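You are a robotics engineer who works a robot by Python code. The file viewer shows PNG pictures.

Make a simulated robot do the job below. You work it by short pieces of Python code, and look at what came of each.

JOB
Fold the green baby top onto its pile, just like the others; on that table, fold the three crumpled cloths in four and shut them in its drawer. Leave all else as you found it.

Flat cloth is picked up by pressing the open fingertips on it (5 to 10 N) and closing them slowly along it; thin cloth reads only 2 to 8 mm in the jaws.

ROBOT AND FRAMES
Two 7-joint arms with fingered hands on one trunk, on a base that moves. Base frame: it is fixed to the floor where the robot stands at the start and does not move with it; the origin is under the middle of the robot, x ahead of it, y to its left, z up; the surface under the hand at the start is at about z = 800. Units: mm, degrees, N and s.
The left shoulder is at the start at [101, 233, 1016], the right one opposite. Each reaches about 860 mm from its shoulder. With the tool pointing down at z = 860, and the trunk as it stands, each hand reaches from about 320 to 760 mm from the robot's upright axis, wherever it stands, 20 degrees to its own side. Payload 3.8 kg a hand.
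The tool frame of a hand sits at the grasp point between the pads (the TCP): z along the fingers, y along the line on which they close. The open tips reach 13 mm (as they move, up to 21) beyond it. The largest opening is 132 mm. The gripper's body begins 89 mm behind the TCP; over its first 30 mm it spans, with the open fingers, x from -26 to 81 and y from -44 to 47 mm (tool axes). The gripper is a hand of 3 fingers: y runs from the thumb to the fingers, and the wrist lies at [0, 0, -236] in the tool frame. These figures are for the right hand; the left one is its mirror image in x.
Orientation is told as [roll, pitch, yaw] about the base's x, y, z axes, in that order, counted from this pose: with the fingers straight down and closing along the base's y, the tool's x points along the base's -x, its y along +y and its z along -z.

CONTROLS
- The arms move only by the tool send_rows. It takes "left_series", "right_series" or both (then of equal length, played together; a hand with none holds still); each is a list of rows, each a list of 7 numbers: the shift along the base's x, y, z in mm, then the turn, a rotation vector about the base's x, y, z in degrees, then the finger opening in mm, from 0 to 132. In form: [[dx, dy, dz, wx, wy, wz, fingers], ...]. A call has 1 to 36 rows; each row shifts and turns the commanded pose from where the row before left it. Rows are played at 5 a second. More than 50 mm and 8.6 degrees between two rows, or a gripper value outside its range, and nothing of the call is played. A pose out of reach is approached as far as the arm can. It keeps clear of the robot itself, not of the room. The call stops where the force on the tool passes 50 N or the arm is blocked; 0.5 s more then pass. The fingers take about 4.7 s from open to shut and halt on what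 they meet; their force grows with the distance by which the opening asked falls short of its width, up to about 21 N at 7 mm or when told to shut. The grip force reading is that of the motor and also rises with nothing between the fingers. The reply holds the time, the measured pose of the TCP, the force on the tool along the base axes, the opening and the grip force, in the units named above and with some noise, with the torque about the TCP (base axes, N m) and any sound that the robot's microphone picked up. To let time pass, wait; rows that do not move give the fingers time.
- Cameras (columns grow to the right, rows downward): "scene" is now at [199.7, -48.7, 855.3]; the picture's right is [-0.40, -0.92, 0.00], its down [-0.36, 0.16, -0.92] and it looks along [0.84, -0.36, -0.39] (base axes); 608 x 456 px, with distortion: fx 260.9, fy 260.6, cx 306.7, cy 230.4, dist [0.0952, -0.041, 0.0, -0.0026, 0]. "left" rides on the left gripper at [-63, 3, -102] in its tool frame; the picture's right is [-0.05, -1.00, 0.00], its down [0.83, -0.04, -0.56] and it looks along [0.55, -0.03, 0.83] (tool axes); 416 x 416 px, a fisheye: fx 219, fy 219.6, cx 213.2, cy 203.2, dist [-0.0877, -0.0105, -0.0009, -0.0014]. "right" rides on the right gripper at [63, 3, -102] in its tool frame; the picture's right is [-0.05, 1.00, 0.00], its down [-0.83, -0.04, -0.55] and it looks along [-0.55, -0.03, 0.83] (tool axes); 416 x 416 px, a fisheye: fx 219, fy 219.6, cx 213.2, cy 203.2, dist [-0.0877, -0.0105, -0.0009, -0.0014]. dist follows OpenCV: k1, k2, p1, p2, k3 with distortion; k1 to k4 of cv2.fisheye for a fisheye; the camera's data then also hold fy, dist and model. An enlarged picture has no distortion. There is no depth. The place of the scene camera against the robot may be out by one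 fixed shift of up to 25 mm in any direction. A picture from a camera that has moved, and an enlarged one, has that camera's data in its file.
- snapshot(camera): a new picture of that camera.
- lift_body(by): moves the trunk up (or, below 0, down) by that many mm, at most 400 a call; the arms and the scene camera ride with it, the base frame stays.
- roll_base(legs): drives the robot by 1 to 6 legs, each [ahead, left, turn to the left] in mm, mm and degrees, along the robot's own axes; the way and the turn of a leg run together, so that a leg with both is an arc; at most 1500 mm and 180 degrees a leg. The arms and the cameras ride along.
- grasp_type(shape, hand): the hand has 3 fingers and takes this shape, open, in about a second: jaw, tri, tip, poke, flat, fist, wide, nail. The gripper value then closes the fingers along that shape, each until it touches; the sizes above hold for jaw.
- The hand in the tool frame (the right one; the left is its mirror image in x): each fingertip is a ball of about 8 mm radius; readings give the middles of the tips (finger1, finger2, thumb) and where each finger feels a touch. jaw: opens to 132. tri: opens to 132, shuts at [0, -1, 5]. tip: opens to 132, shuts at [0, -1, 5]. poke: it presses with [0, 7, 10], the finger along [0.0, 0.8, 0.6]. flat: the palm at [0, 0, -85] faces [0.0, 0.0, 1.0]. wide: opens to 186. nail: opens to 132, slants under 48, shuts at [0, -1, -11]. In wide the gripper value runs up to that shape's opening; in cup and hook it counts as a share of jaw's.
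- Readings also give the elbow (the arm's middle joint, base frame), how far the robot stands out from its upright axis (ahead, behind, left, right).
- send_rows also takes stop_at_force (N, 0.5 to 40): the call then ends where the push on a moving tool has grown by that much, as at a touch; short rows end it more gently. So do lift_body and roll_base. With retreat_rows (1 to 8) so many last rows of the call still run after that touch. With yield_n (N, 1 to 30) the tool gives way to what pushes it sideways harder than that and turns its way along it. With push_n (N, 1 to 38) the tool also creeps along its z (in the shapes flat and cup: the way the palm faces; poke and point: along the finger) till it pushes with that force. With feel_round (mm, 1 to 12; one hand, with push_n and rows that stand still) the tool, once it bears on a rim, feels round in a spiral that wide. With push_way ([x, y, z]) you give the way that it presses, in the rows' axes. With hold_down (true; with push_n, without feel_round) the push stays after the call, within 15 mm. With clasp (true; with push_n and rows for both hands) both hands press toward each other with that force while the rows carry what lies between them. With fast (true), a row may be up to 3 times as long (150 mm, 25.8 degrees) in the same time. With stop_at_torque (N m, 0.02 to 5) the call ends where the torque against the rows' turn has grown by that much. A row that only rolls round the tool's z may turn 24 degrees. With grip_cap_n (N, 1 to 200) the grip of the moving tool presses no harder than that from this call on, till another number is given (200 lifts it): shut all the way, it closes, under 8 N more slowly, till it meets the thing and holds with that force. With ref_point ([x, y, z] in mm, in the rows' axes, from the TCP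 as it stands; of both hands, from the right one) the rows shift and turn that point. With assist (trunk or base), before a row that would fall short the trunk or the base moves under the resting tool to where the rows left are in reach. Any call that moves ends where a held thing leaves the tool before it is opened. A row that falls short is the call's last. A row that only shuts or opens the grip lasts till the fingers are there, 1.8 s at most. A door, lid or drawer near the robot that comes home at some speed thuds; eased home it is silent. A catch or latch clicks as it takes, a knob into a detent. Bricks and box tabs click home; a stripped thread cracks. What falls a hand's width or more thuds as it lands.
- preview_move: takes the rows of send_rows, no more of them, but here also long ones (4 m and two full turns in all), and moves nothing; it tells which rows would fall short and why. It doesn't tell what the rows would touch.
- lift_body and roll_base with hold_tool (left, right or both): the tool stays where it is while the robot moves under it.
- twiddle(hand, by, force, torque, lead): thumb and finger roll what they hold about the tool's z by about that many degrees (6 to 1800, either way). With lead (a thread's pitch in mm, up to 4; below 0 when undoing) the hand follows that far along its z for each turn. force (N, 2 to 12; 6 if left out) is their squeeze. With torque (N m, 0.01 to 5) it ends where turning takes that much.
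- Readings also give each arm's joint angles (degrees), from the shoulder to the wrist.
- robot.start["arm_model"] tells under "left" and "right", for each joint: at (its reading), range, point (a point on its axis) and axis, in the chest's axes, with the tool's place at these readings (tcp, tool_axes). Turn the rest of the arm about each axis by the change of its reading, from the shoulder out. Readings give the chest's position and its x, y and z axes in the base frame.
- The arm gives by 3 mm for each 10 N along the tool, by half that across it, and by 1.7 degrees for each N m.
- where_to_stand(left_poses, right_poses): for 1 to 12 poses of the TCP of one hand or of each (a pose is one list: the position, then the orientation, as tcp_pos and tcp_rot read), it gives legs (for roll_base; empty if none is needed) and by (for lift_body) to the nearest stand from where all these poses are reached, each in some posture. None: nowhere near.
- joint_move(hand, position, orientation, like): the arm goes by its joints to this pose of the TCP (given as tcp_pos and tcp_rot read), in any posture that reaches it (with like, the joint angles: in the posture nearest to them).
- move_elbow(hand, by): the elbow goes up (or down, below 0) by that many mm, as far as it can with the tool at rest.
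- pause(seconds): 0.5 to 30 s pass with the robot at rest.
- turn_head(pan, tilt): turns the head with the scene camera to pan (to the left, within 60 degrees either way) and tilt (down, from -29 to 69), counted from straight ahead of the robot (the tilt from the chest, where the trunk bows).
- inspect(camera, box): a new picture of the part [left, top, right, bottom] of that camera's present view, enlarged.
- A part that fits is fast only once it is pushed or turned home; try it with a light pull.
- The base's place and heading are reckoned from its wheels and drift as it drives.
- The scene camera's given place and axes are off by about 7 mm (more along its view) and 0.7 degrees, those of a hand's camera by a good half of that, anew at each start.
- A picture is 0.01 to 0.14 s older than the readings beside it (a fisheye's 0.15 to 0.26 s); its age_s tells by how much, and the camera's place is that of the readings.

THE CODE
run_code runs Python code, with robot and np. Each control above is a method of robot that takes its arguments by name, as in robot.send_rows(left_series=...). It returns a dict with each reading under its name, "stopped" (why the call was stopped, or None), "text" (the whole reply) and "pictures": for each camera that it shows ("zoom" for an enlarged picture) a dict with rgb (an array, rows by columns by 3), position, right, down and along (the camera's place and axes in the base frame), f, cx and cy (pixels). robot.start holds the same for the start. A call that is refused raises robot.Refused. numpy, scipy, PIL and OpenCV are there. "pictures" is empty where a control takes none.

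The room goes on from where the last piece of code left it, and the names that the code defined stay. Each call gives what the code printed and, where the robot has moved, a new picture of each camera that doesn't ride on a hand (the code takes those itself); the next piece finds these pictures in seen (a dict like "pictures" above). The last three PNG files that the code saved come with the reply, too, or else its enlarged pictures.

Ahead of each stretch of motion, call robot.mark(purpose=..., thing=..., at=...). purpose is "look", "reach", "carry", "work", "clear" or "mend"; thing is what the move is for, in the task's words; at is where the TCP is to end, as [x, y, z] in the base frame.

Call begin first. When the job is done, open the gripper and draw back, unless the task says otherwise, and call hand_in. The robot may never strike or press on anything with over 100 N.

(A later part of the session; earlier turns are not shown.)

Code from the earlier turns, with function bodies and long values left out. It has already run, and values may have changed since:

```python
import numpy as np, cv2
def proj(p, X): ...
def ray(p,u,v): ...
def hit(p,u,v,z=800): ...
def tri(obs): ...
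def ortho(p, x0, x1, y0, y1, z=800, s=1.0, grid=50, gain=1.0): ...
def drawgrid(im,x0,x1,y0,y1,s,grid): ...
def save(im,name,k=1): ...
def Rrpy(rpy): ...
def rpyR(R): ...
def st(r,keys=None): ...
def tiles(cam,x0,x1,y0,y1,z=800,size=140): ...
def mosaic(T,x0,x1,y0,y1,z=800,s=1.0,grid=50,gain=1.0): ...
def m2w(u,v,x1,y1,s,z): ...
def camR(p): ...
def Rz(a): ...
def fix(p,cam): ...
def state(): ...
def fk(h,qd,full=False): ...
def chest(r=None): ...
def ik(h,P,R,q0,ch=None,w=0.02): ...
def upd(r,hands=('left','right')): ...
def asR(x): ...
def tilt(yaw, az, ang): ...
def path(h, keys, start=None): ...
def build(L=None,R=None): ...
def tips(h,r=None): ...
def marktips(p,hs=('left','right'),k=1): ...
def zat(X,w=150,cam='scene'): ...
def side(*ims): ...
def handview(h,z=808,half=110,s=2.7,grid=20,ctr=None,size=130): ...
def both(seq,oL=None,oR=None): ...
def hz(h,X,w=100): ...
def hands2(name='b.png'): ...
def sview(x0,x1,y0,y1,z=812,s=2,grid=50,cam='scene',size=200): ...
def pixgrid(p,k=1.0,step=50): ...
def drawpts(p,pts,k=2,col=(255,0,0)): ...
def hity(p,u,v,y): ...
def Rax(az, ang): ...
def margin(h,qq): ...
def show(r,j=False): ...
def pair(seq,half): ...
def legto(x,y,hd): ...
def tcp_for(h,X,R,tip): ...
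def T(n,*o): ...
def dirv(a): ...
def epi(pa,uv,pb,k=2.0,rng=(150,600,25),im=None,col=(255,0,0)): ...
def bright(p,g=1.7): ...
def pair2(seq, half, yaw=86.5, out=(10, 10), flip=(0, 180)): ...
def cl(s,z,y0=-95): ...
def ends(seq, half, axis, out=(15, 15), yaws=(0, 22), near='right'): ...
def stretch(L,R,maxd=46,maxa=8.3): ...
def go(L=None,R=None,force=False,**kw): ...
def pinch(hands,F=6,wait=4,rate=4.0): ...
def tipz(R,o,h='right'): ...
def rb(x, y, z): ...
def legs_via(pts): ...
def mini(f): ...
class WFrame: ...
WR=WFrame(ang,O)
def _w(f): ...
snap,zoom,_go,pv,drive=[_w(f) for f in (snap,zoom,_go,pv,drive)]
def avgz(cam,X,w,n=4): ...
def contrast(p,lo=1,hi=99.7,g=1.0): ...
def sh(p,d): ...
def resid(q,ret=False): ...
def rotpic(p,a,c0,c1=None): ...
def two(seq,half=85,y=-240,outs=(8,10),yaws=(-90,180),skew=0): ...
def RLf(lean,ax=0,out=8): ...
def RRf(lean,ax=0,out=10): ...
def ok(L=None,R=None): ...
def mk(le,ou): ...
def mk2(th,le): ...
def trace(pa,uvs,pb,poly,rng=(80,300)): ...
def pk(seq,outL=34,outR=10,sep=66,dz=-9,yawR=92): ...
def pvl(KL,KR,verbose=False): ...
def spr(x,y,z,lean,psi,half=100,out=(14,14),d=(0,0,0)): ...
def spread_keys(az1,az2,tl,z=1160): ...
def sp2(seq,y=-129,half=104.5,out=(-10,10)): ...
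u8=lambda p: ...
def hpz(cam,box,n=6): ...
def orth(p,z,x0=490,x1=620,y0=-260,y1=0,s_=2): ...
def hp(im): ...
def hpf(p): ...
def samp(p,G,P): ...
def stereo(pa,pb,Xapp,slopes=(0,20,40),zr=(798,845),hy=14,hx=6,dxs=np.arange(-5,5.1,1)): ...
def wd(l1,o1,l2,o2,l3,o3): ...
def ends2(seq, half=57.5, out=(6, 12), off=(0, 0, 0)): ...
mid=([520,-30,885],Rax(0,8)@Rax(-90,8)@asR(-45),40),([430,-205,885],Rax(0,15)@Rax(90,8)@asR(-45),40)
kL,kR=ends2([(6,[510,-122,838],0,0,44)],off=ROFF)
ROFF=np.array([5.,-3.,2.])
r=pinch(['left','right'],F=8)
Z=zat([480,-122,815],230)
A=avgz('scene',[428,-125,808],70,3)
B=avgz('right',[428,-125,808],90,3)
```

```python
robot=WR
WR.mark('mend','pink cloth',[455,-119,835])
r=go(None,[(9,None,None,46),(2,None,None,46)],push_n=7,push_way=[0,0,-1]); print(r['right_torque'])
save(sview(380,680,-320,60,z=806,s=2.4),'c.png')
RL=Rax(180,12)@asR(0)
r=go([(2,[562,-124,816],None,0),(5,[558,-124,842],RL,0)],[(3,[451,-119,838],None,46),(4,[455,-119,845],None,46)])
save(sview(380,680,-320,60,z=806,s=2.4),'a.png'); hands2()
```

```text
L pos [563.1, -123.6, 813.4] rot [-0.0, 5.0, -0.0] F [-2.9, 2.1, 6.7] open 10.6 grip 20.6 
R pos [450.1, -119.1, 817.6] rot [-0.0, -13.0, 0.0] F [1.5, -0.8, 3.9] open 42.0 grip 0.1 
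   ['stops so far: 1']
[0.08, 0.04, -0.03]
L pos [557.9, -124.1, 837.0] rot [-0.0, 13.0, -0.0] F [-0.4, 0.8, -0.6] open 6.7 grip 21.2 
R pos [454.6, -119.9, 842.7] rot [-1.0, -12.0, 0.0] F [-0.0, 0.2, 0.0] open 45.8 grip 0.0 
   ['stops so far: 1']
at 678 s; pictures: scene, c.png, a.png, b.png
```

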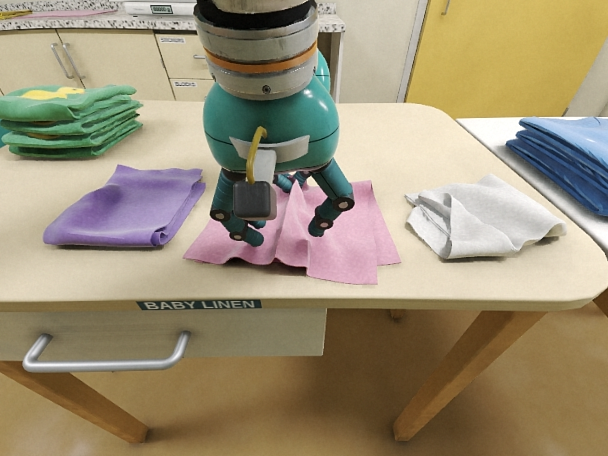

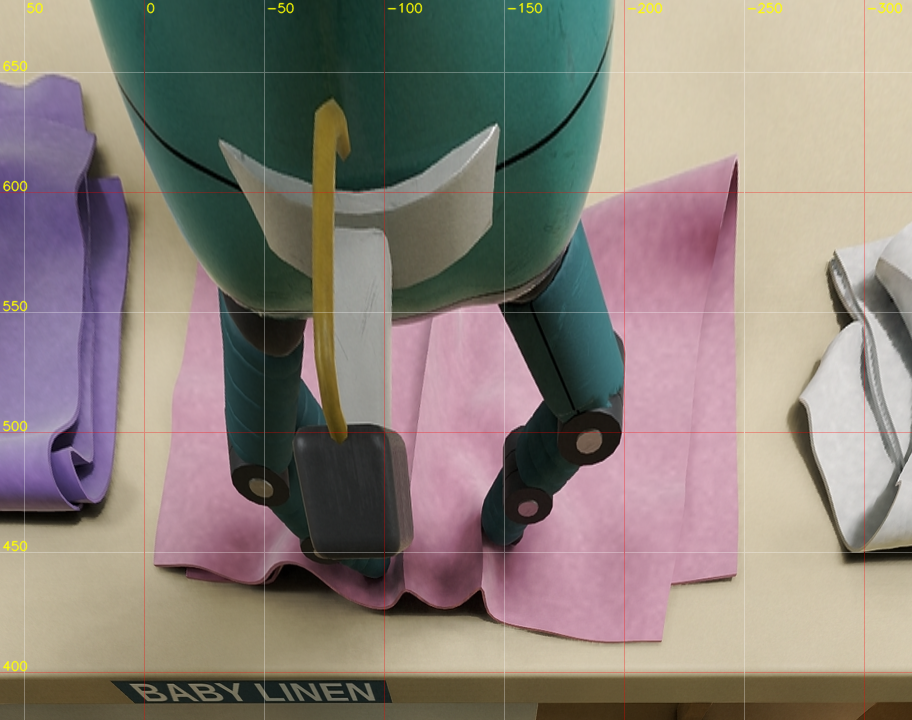

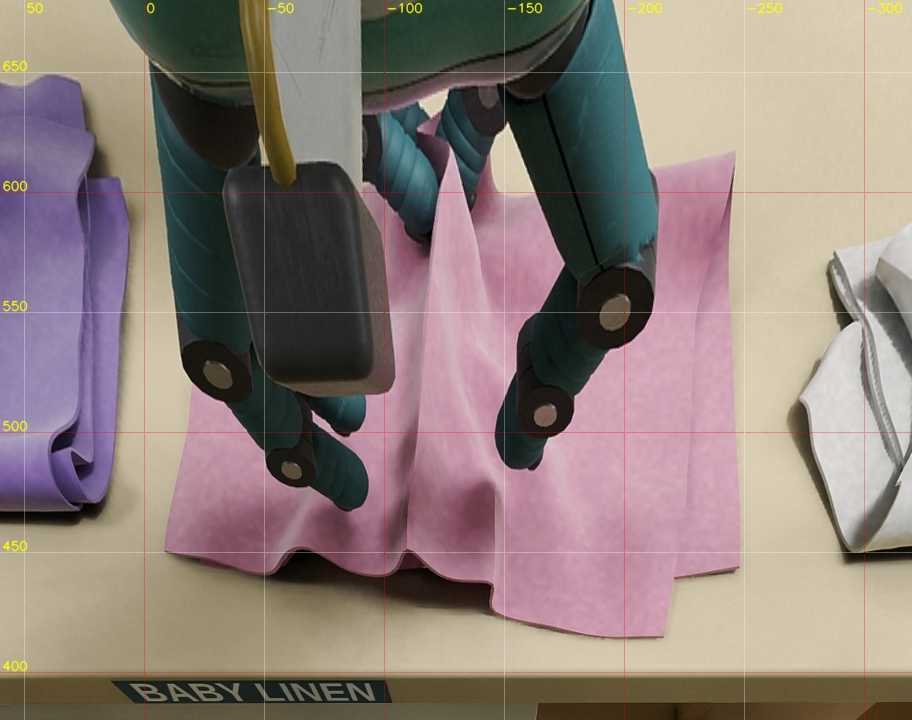

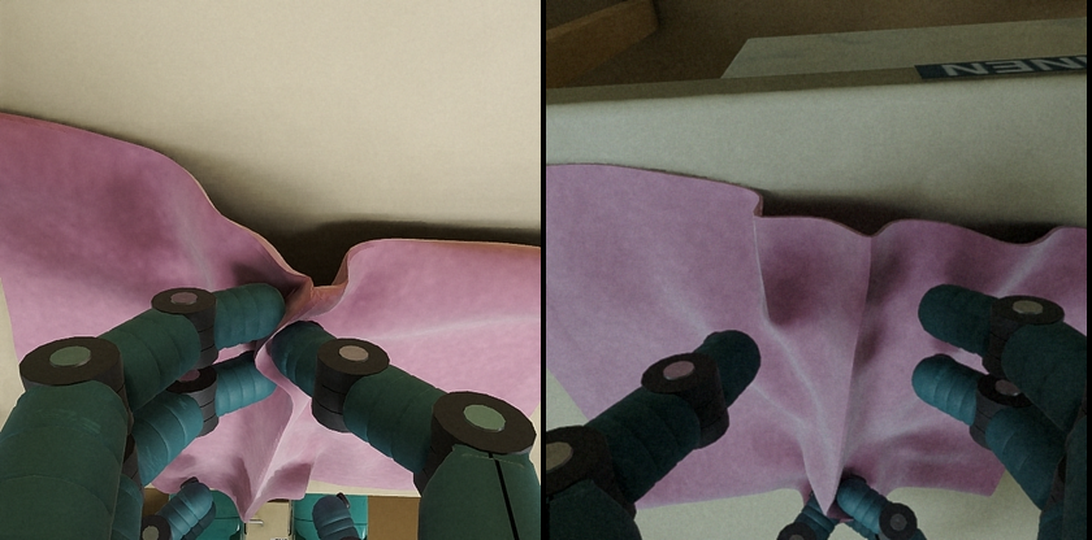

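```python
robot=WR
Rt=Rax(90,20)@Rax(0,3)@asR(0)
th=tipz(Rt,46)[2]; print(th)
goal=np.array([423,-183,812.+4])-th
WR.mark('mend','pink cloth',list(goal+[0,-30,-4]))
r=go(None,[(4,goal+[0,0,14],Rt,46),(2,goal,Rt,46)])
r=go(None,[(5,None,None,None),(6,goal+[2,-28,0],None,None),(1,None,None,None)],push_n=3,push_way=[0,0,-1])
save(sview(380,680,-320,60,z=806,s=2.4),'a.png'); hands2()
```

```text
[  0.2 -28.7 -14.7]
L pos [558.0, -124.3, 836.8] rot [-0.0, 13.0, -0.0] F [-0.5, 0.6, -0.8] open 6.7 grip 21.0 
R pos [423.0, -154.0, 830.2] rot [20.0, -3.0, -1.0] F [0.0, 0.4, 0.2] open 45.8 grip 0.1 
   ['stops so far: 1']
L pos [557.5, -124.1, 836.6] rot [-0.0, 13.0, -0.0] F [-0.8, 0.4, -0.8] open 6.7 grip 20.7 
R pos [423.9, -181.9, 825.7] rot [20.0, -3.0, -1.0] F [0.3, 1.8, 4.4] open 47.1 grip 0.1 
   ['stops so far: 1']
at 682 s; pictures: scene, a.png, b.png
```

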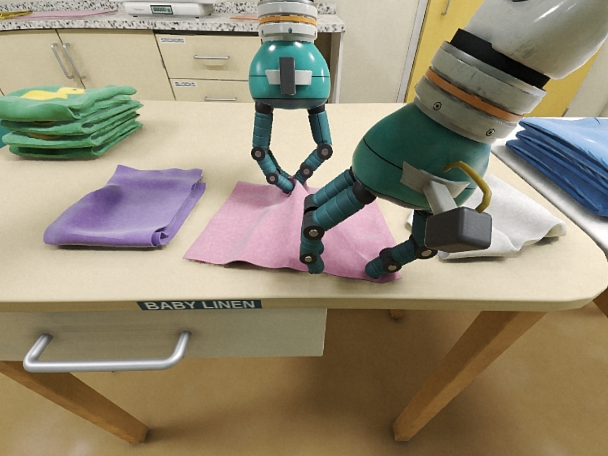

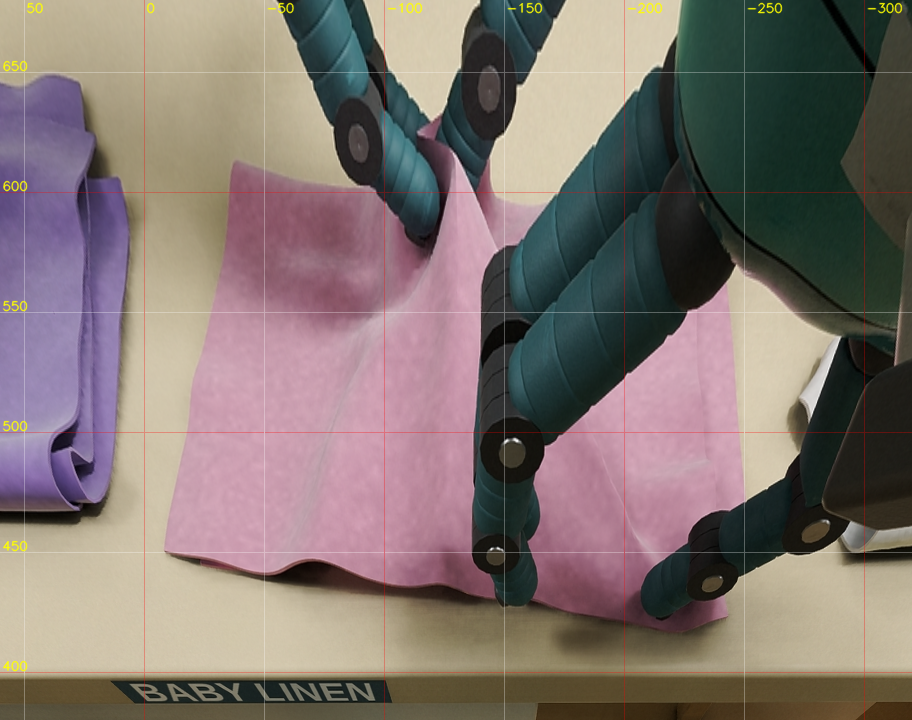

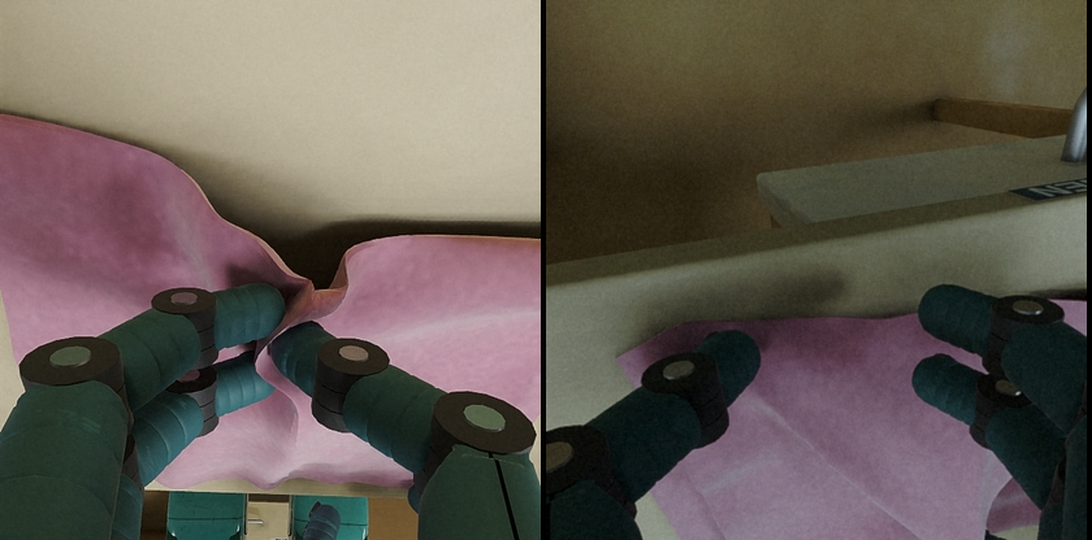

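```python
robot=WR
Rp=Rax(90,2.5)@Rax(0,2)@asR(0); print(tipz(Rp,50))
WR.mark('mend','pink cloth',[461,-124,812])
r=go(None,[(2,[425,-180,842],None,48),(4,[459,-128,836],Rp,50),(3,[461,-124,818],Rp,50)])
print(r['right_torque'])
r=go(None,[(6,None,None,None)],push_n=11,push_way=[0,0,-1]); print(r['right_torque'])
save(sview(380,680,-320,60,z=806,s=2.4),'c.png')
```

```text
[[-11.8  33.2  -4. ]
 [ 12.2  33.2  -3.1]
 [  0.1 -33.8  -5.5]]
L pos [557.5, -124.1, 837.4] rot [-0.0, 13.0, -0.0] F [-0.8, 0.6, -0.6] open 6.7 grip 20.7 
R pos [461.5, -123.5, 817.3] rot [3.0, -2.0, -0.0] F [0.2, 0.1, 0.4] open 50.2 grip 0.1 
   ['stops so far: 1']
[-0.02, 0.03, 0.0]
L pos [556.8, -124.0, 836.9] rot [-0.0, 13.0, -0.0] F [-0.6, 0.8, -0.7] open 6.7 grip 21.3 
R pos [462.0, -124.0, 815.6] rot [2.0, -2.0, -0.0] F [-1.8, -0.5, 11.0] open 50.0 grip 0.1 
   ['stops so far: 1']
[-0.42, -0.01, -0.05]
at 686 s; pictures: scene, c.png
```

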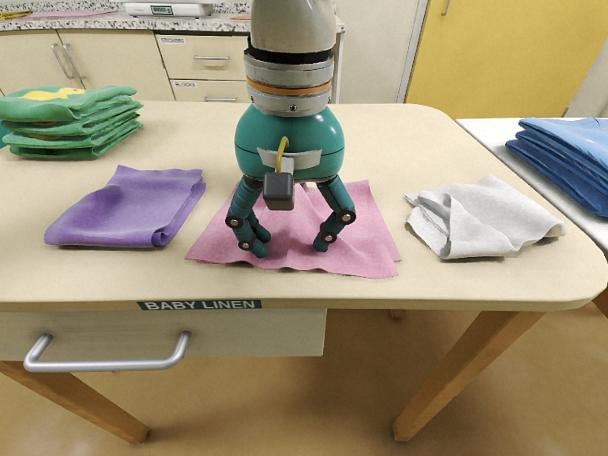

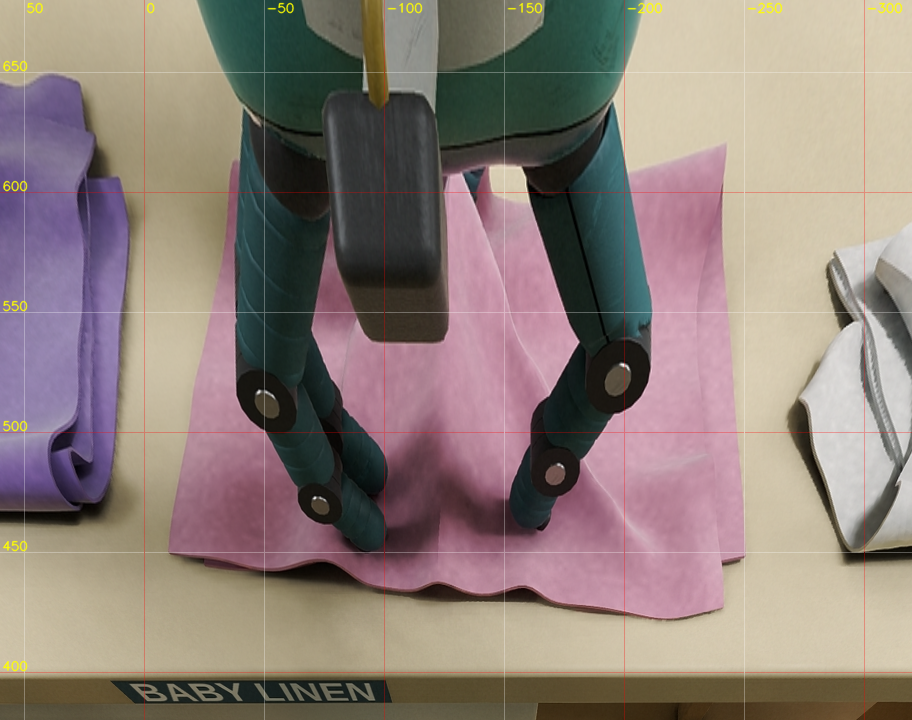

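```python
robot=WR
Rp=Rax(90,0.4)@Rax(0,2)@asR(0)
r=go(None,[(2,None,Rp,None),(4,None,None,None)],push_n=11,push_way=[0,0,-1]); print(r['right_torque'],r['right_tcp_rot'],r['right_fingertips'])
print([ (k,r[k]) for k in r if 'touch' in k])
```

```text
L pos [556.9, -124.0, 837.3] rot [-0.0, 13.0, -0.0] F [-0.8, 0.8, -0.7] open 6.7 grip 20.7 
R pos [462.1, -122.9, 815.6] rot [1.0, -2.0, 0.0] F [-1.2, -0.1, 11.2] open 49.4 grip 0.1 
   ['stops so far: 1']
[-0.09, 0.08, -0.06] [0.7, -2.1, 0.05] [[11.5, 32.4, 4.9], [-11.6, 31.9, 5.0], [0.5, -34.2, 5.7]]
[]
at 687 s; pictures: scene
```

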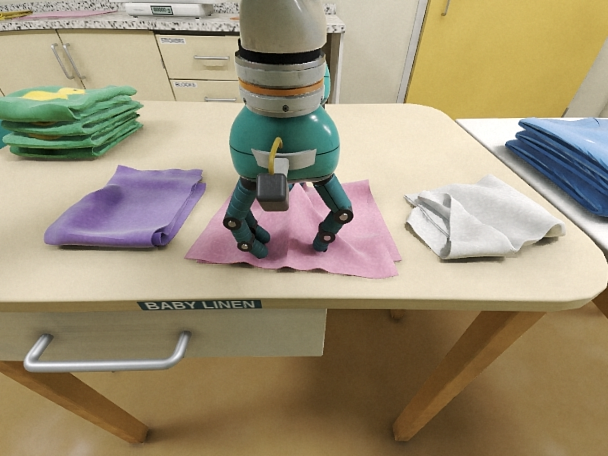

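```python
robot=WR
r=pinch(['right'],F=11,wait=1); print(r['right_torque'])
save(sview(380,680,-320,60,z=806,s=2.4),'c.png')
A=avgz('scene',[435,-125,808],70,2); save(np.clip(A['rgb']*1.3,0,255).astype(np.uint8),'a.png',1.4); hands2()
```

```text
L pos [557.0, -123.9, 837.7] rot [-0.0, 13.0, -0.0] F [-0.9, 0.4, -0.5] open 6.7 grip 21.3 
R pos [462.0, -122.0, 813.2] rot [1.0, -2.0, 0.0] F [-0.8, 1.4, 10.5] open 10.3 grip 20.9 
   ['stops so far: 1']
[0.05, 0.1, -0.01]
at 694 s; pictures: scene, c.png, a.png, b.png
```

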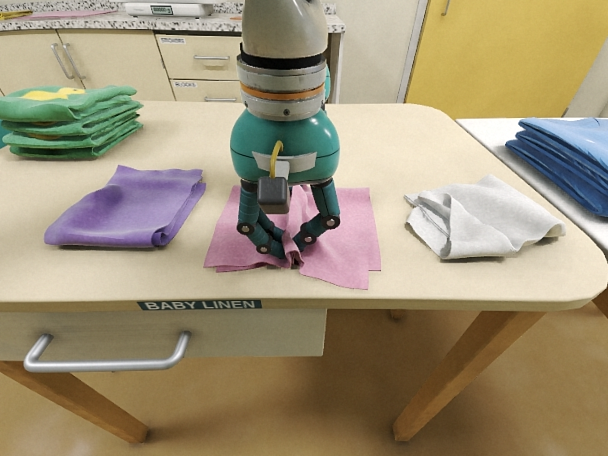

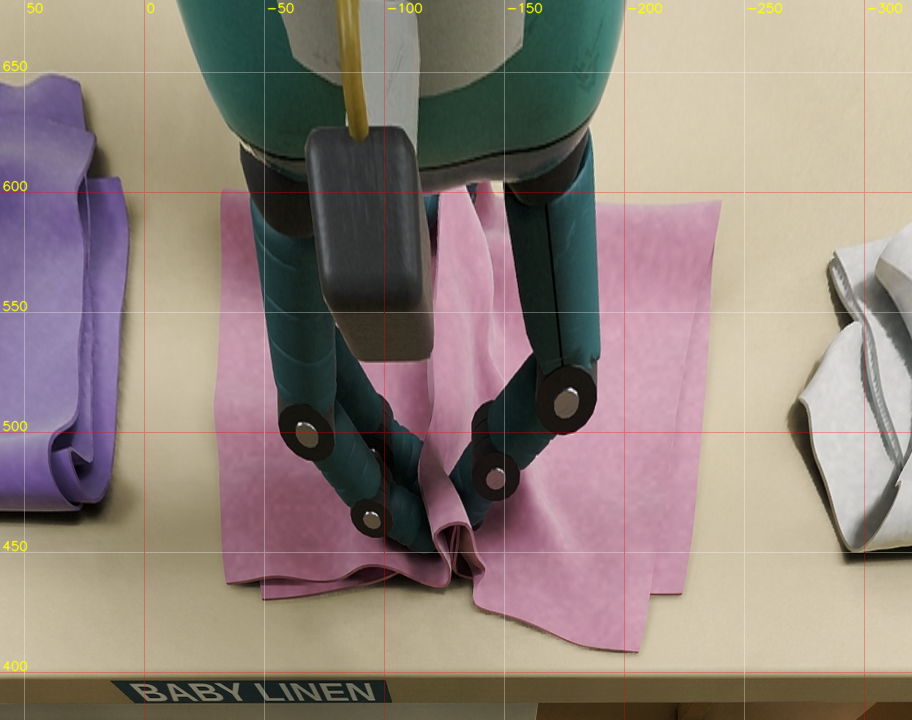

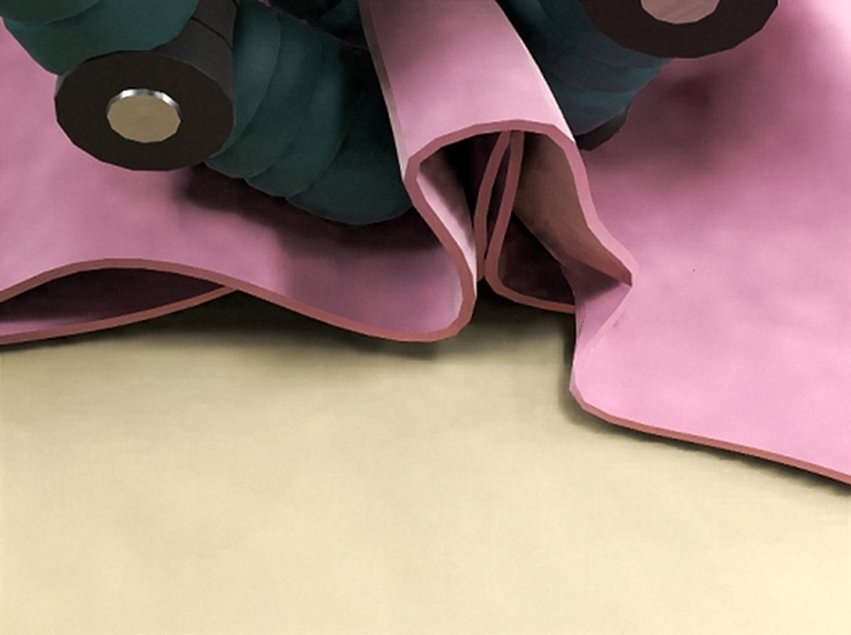

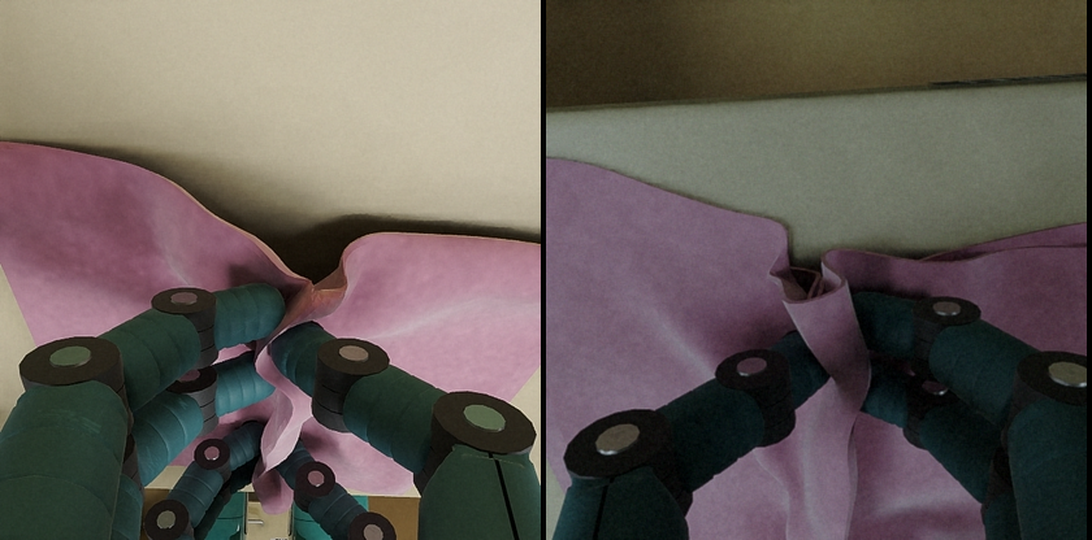

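```python
robot=WR
WR.mark('work','pink cloth',[560,-90,935])
kL,kR=ends2([(3,[511,-123,850],0,0,0,(10,5),51),(6,[512,-123,935],0,0,0,(8,8),52),(12,[560,-90,938],90,0,0,(8,8),52),(2,[560,-90,938],90,0,0,(8,8),52)],off=ROFF)
kR[0][1][2]-=8
for k in kR[1:]: k[1][2]-=3
r=go(kL,kR); show(r,True)
Z=zat([560,-90,880],200); save(Z['rgb'],'a.png',1.7); hands2()
```

```text
L pos [559.5, -39.6, 942.1] rot [-0.0, 8.0, 90.0] F [-1.1, -1.8, -1.3] open 6.7 grip 20.5 
R pos [553.6, -139.4, 928.7] rot [-1.0, -8.0, 90.0] F [0.4, 2.9, 0.2] open 8.6 grip 21.0 
   ['stops so far: 1']
L pos [559.5, -39.6, 942.1] rot [-0.0, 8.0, 90.0] F [-1.1, -1.8, -1.3] open 6.7 grip 20.5 q [116, 38, -123, 79, -45, 52, 41]
R pos [553.6, -139.4, 928.7] rot [-1.0, -8.0, 90.0] F [0.4, 2.9, 0.2] open 8.6 grip 21.0 q [104, 32, -99, 74, 112, -64, -124]
   ['stops so far: 1']
at 699 s; pictures: scene, a.png, b.png
```

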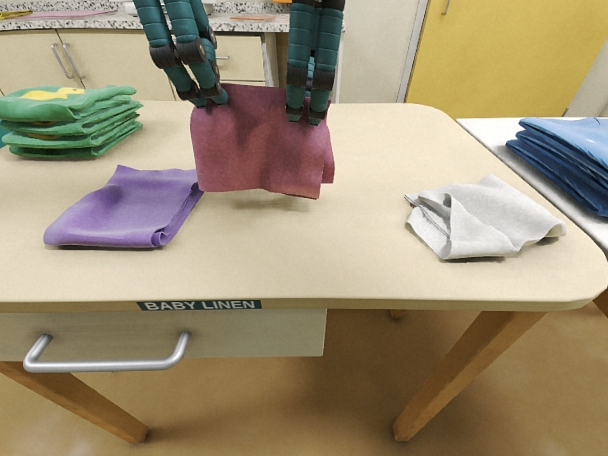

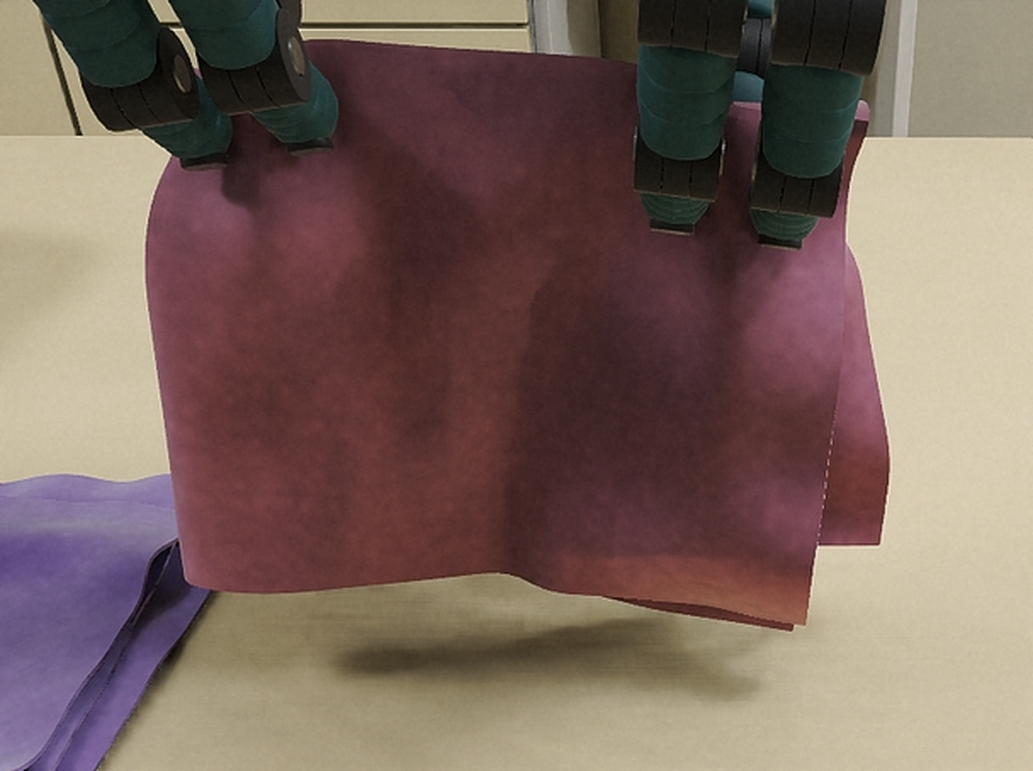

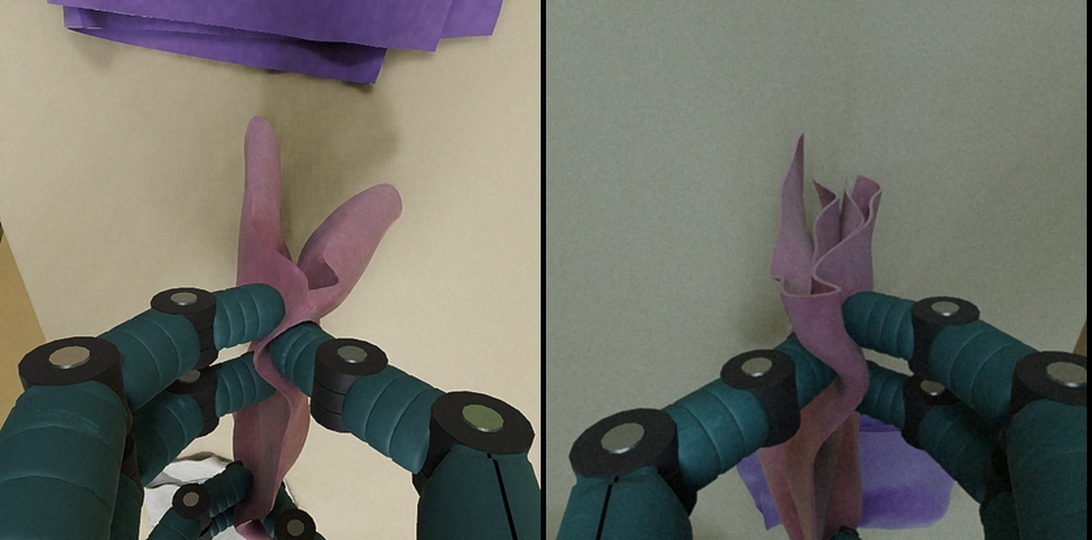

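```python
robot=WR
def pair(seq,half=51,dz=-6,out=(8,8),axis=90):
    kL,kR=ends2([(n,C,axis,lean,o,out,half) for n,C,lean,o in seq],off=ROFF)
    for k in kR: k[1][2]+=dz
    return kL,kR
for ln in (-35,-25,-15):
    seq=[(5,[385,-88,938],0,0),(3,[358,-88,880],0,0),(2,[365,-88,858],0,0),(4,[440,-88,850],ln*.3,0),(4,[500,-88,842],ln*.7,0),(4,[548,-88,828],ln,0),(3,[548,-88,828],ln,24),(3,[580,-88,832],ln,24),(3,[575,-88,880],0,30)]
    kL,kR=pair(seq); print(ln,pvl([k[1:] for k in kL],[k[1:] for k in kR])[:200])
```

```text
-35 left hand would fall short: row 6, 7, 8, 9 (row 6: the arm is stretched; short by 22.0 mm and 5.0 degrees; another posture of the arm reaches the last pose; with assist the robot looks for a place fro
-25 left hand would fall short: row 8 (row 8: the arm is stretched; short by 33.0 mm and 0.0 degrees; another posture of the arm reaches the last pose; with assist the robot looks for a place from which t
-15 right hand would fall short: row 8 (row 8: the arm is stretched; short by 8.0 mm and 0.0 degrees; another posture of the arm reaches the last pose; with assist the robot looks for a place from which t
at 699 s; pictures: scene
```

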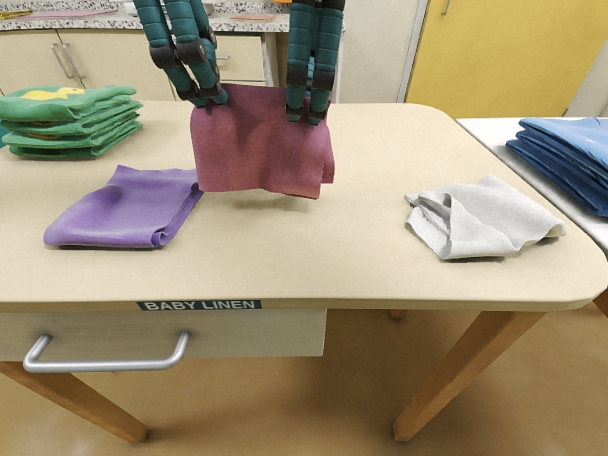

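```python
robot=WR
WR.mark('work','pink cloth',[528,-88,828])
seq=[(5,[385,-88,938],0,0),(3,[358,-88,885],0,0),(2,[362,-88,860],0,0),(4,[435,-88,850],-8,0),(4,[490,-88,842],-18,0),(4,[528,-88,830],-27,0),(1,[528,-88,830],-27,0)]
kL,kR=pair(seq); r=go(kL,kR); show(r,True)
save(sview(380,680,-280,80,z=808,s=2.4),'c.png'); hands2()
```

```text
L pos [528.2, -36.1, 829.5] rot [27.0, 7.0, 93.0] F [-1.0, -2.2, 0.0] open 6.7 grip 21.3 
R pos [520.7, -136.7, 822.1] rot [26.0, -7.0, 86.0] F [0.5, 3.2, -0.1] open 8.6 grip 21.4 
   ['stops so far: 1']
L pos [528.2, -36.1, 829.5] rot [27.0, 7.0, 93.0] F [-1.0, -2.2, 0.0] open 6.7 grip 21.3 q [89, 19, -108, 32, -44, 88, 23]
R pos [520.7, -136.7, 822.1] rot [26.0, -7.0, 86.0] F [0.5, 3.2, -0.1] open 8.6 grip 21.4 q [87, 3, -94, 12, 123, -93, -155]
   ['stops so far: 1']
at 705 s; pictures: scene, c.png, b.png
```

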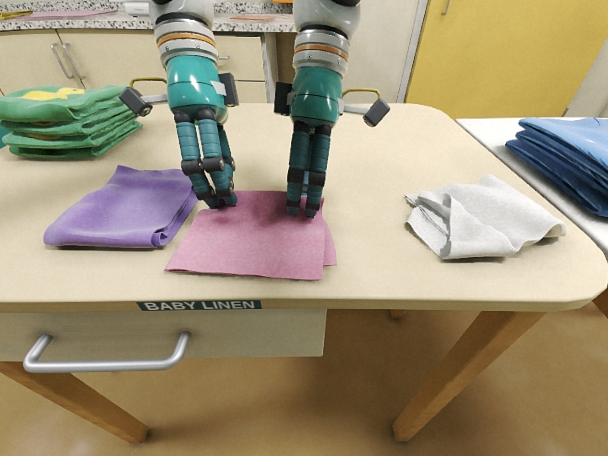

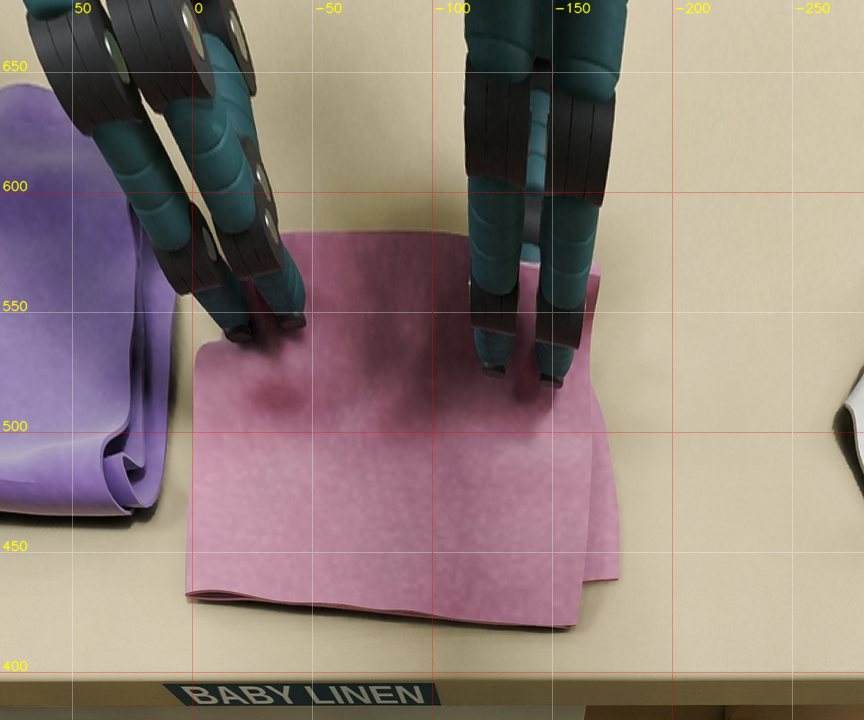

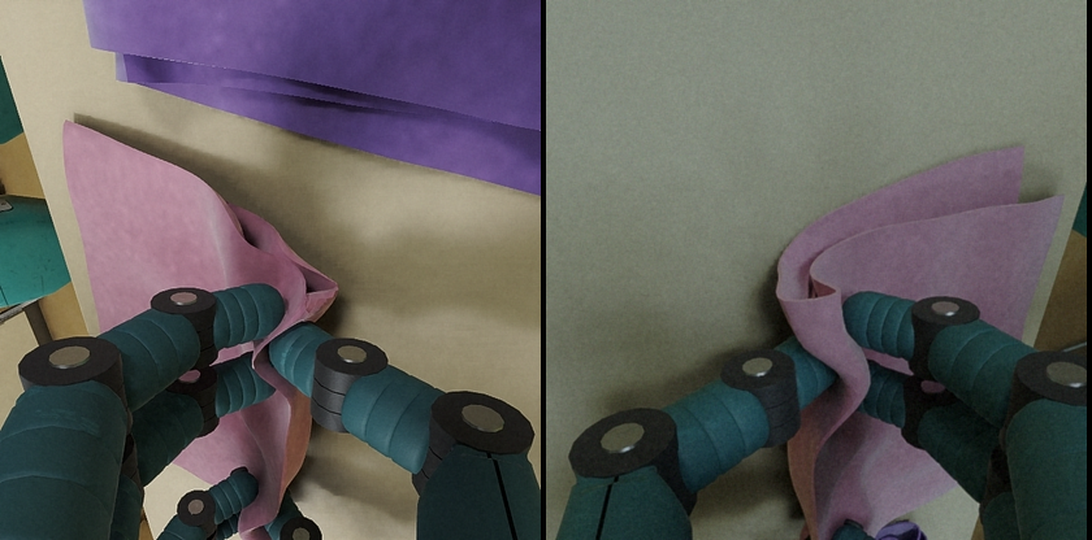

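```python
robot=WR
WR.mark('clear','pink cloth',[560,-88,890])
seq=[(4,[527,-88,831],-24,26),(4,[562,-88,837],-8,28),(3,[560,-88,885],0,30)]
kL,kR=pair(seq,half=52,dz=-2); kL[2][1][1]+=10; kR[2][1][1]-=15
r=go(kL,kR); show(r,True)
save(sview(380,680,-280,80,z=810,s=2.4),'c.png'); hands2()
```

```text
L pos [561.0, -25.6, 886.2] rot [0.0, 8.0, 90.0] F [-0.3, 0.7, -0.8] open 28.3 grip 0.1 
R pos [555.5, -152.6, 881.3] rot [0.0, -8.0, 90.0] F [0.1, 0.3, 0.1] open 28.3 grip 0.1 
   ['stops so far: 1']
L pos [561.0, -25.6, 886.2] rot [0.0, 8.0, 90.0] F [-0.3, 0.7, -0.8] open 28.3 grip 0.1 q [105, 40, -113, 77, -59, 54, 44]
R pos [555.5, -152.6, 881.3] rot [0.0, -8.0, 90.0] F [0.1, 0.3, 0.1] open 28.3 grip 0.1 q [100, 31, -102, 72, 112, -60, -127]
   ['stops so far: 1']
at 708 s; pictures: scene, c.png, b.png
```

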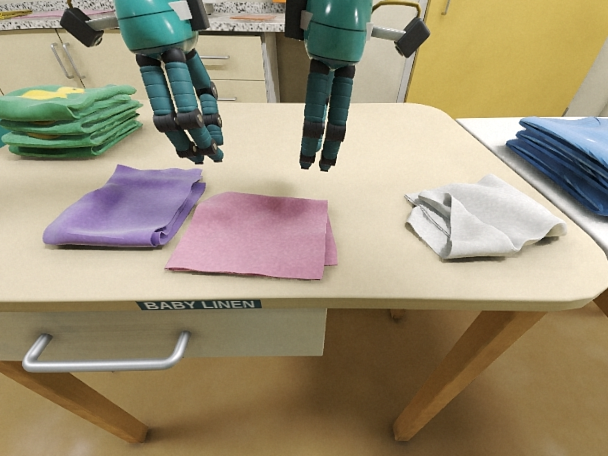

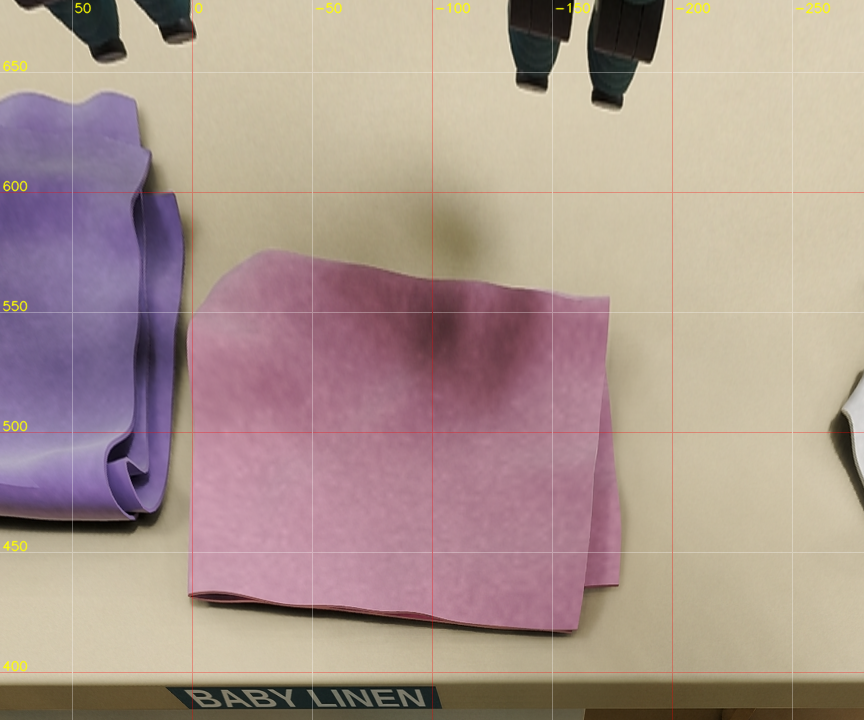

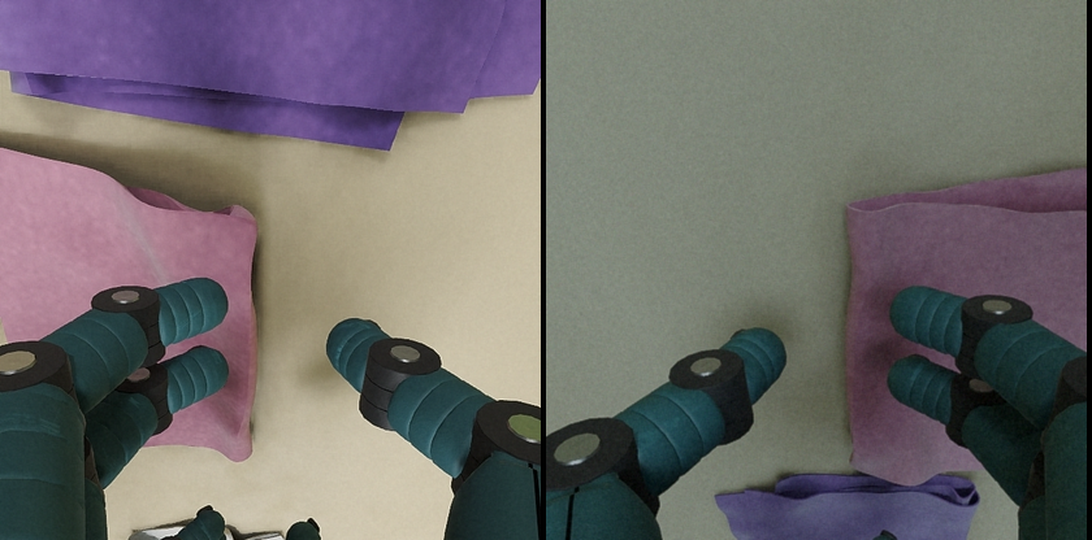

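```python
robot=WR
G1=avgz('scene',[530,-320,820],110,3); G2=avgz('left',[545,-330,820],70,3)
save(pixgrid(dict(G1,rgb=u8(G1)),1.8),'a.png'); save(pixgrid(dict(G2,rgb=u8(G2)),2),'b.png')
for tl in (30,45,55):
    print(tl,pvl(None,[([548,-280,880],Rax(-90,tl*.6)@asR(20),30),([548,-335,825],Rax(-90,tl)@asR(0),30)])[:150])
```

```text
30 every row is in reach
45 every row is in reach
55 every row is in reach
at 708 s; pictures: scene, a.png, b.png
```

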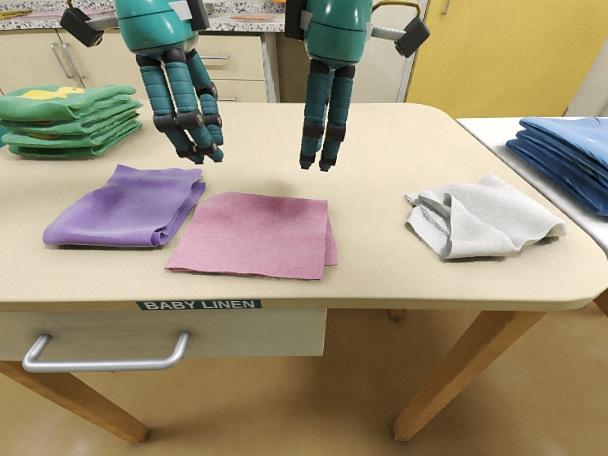

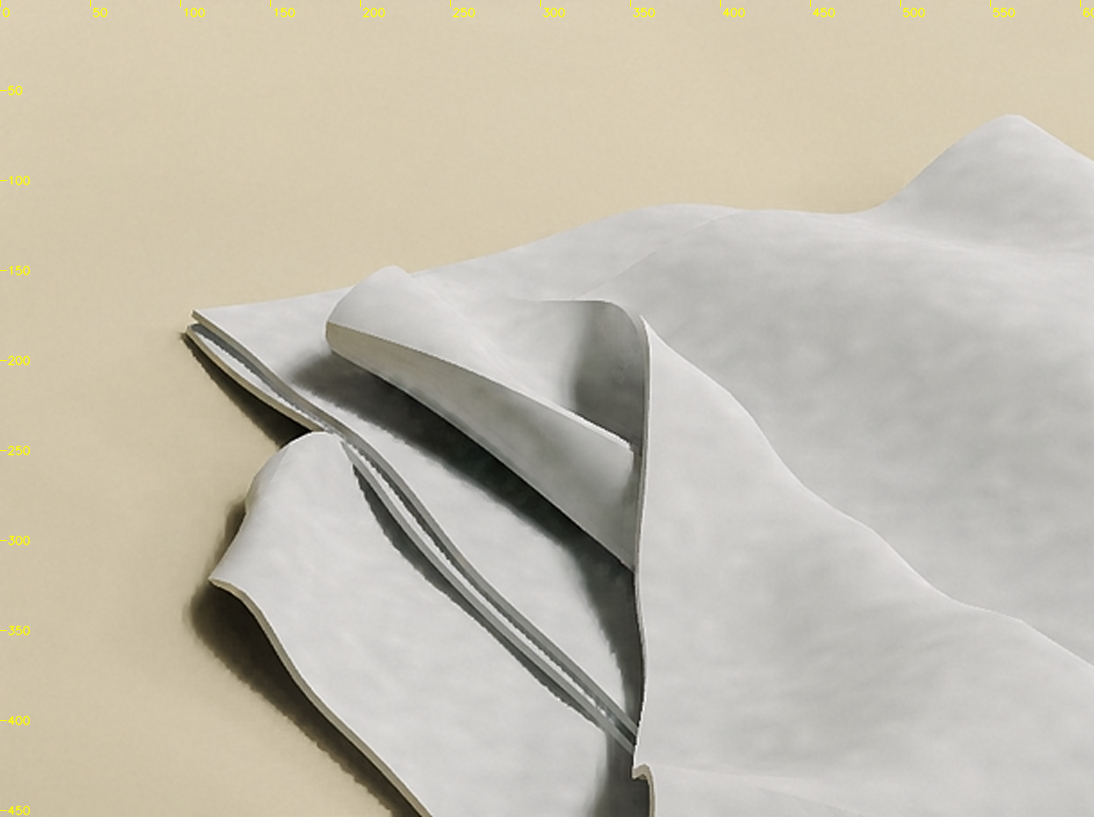

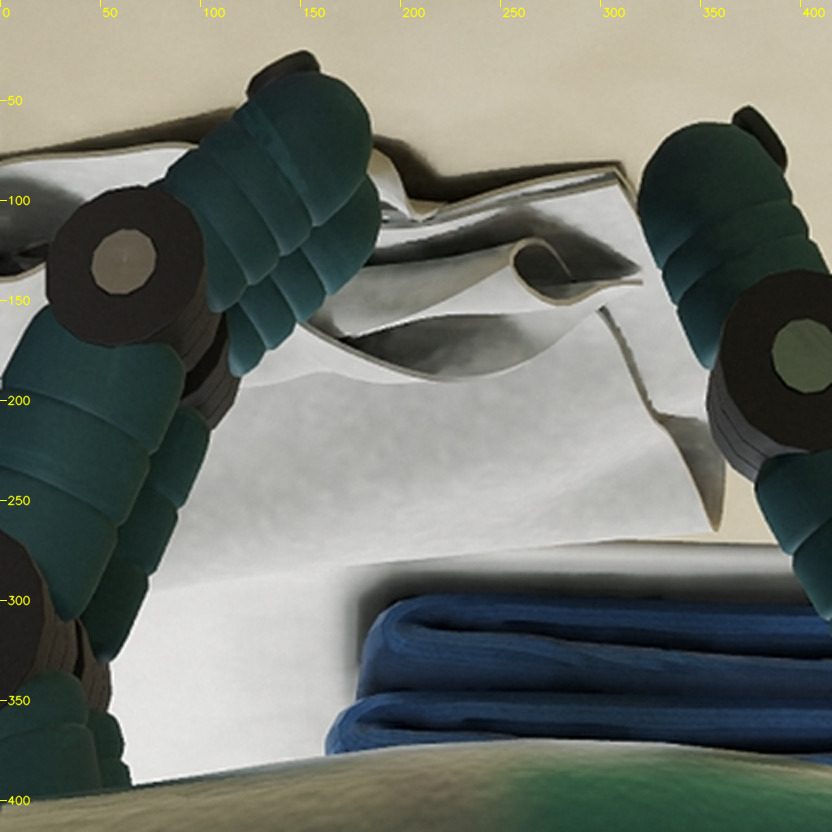

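```python
robot=WR
arch=[(300,153),(285,167),(262,183),(235,190),(205,187),(180,177),(160,166),(150,160)]
H=trace(G1,[(356,174),(360,195),(359,220),(357,250),(354,290),(353,330),(358,380)],G2,arch,(330,480)); print(H.round(0))
c1=T('c1',(G1,356,174),(G2,300,153))
T('inner corner',(G1,106,174),(G2,308,91)); T('roll end',(G1,182,182),(G2,257,131)); T('dog',(G1,117,322),(G2,187,75))
rl=trace(G1,[(182,182),(240,197),(300,222),(350,247)],G2,[(257,131),(230,147),(200,160),(172,169)],(330,480)); print(rl.round(0))
```

```text
[[ 560. -344.  816.]
 [ 544. -336.  821.]
 [ 534. -332.  821.]
 [ 525. -329.  819.]
 [ 515. -326.  815.]
 [ 510. -326.  807.]
 [ 505. -329.  796.]]
c1 [ 576.9 -354.   800.9] [3.4, 3.4]
inner corner [ 576.1 -287.7  804.2] [0.7, 0.7]
roll end [ 557.3 -299.1  814.8] [0.5, 0.5]
dog [ 528.1 -281.1  798.3] [3.8, 3.8]
[[ 552. -296.  819.]
 [ 537. -304.  825.]
 [ 536. -320.  819.]
 [ 535. -333.  812.]]
at 708 s; pictures: none, as the robot has not moved
```

```python
robot=WR
for uv in ((220,190),(235,190),(250,187),(262,183)): T('c1',(G1,357,176),(G2,*uv))
im=epi(dict(G1,rgb=u8(G1)),(357,176),dict(G2,rgb=u8(G2)),2.0,(330,480,5))
for uv in ((359,220),(354,290),(358,380),(352,425)): im=epi(dict(G1,rgb=u8(G1)),uv,dict(G2,rgb=u8(G2)),2.0,(300,480,5),im=im,col=(0,0,255))
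save(np.asarray(im)[::-1,::-1].copy(),'a.png')
```

```text
c1 [ 544.  -333.4  824.3] [1.8, 1.8]
c1 [ 549.5 -337.1  821.6] [0.8, 0.8]
c1 [ 555.3 -340.9  818.2] [0.4, 0.4]
c1 [ 560.  -344.   815.1] [0.3, 0.3]
at 708 s; pictures: a.png
```

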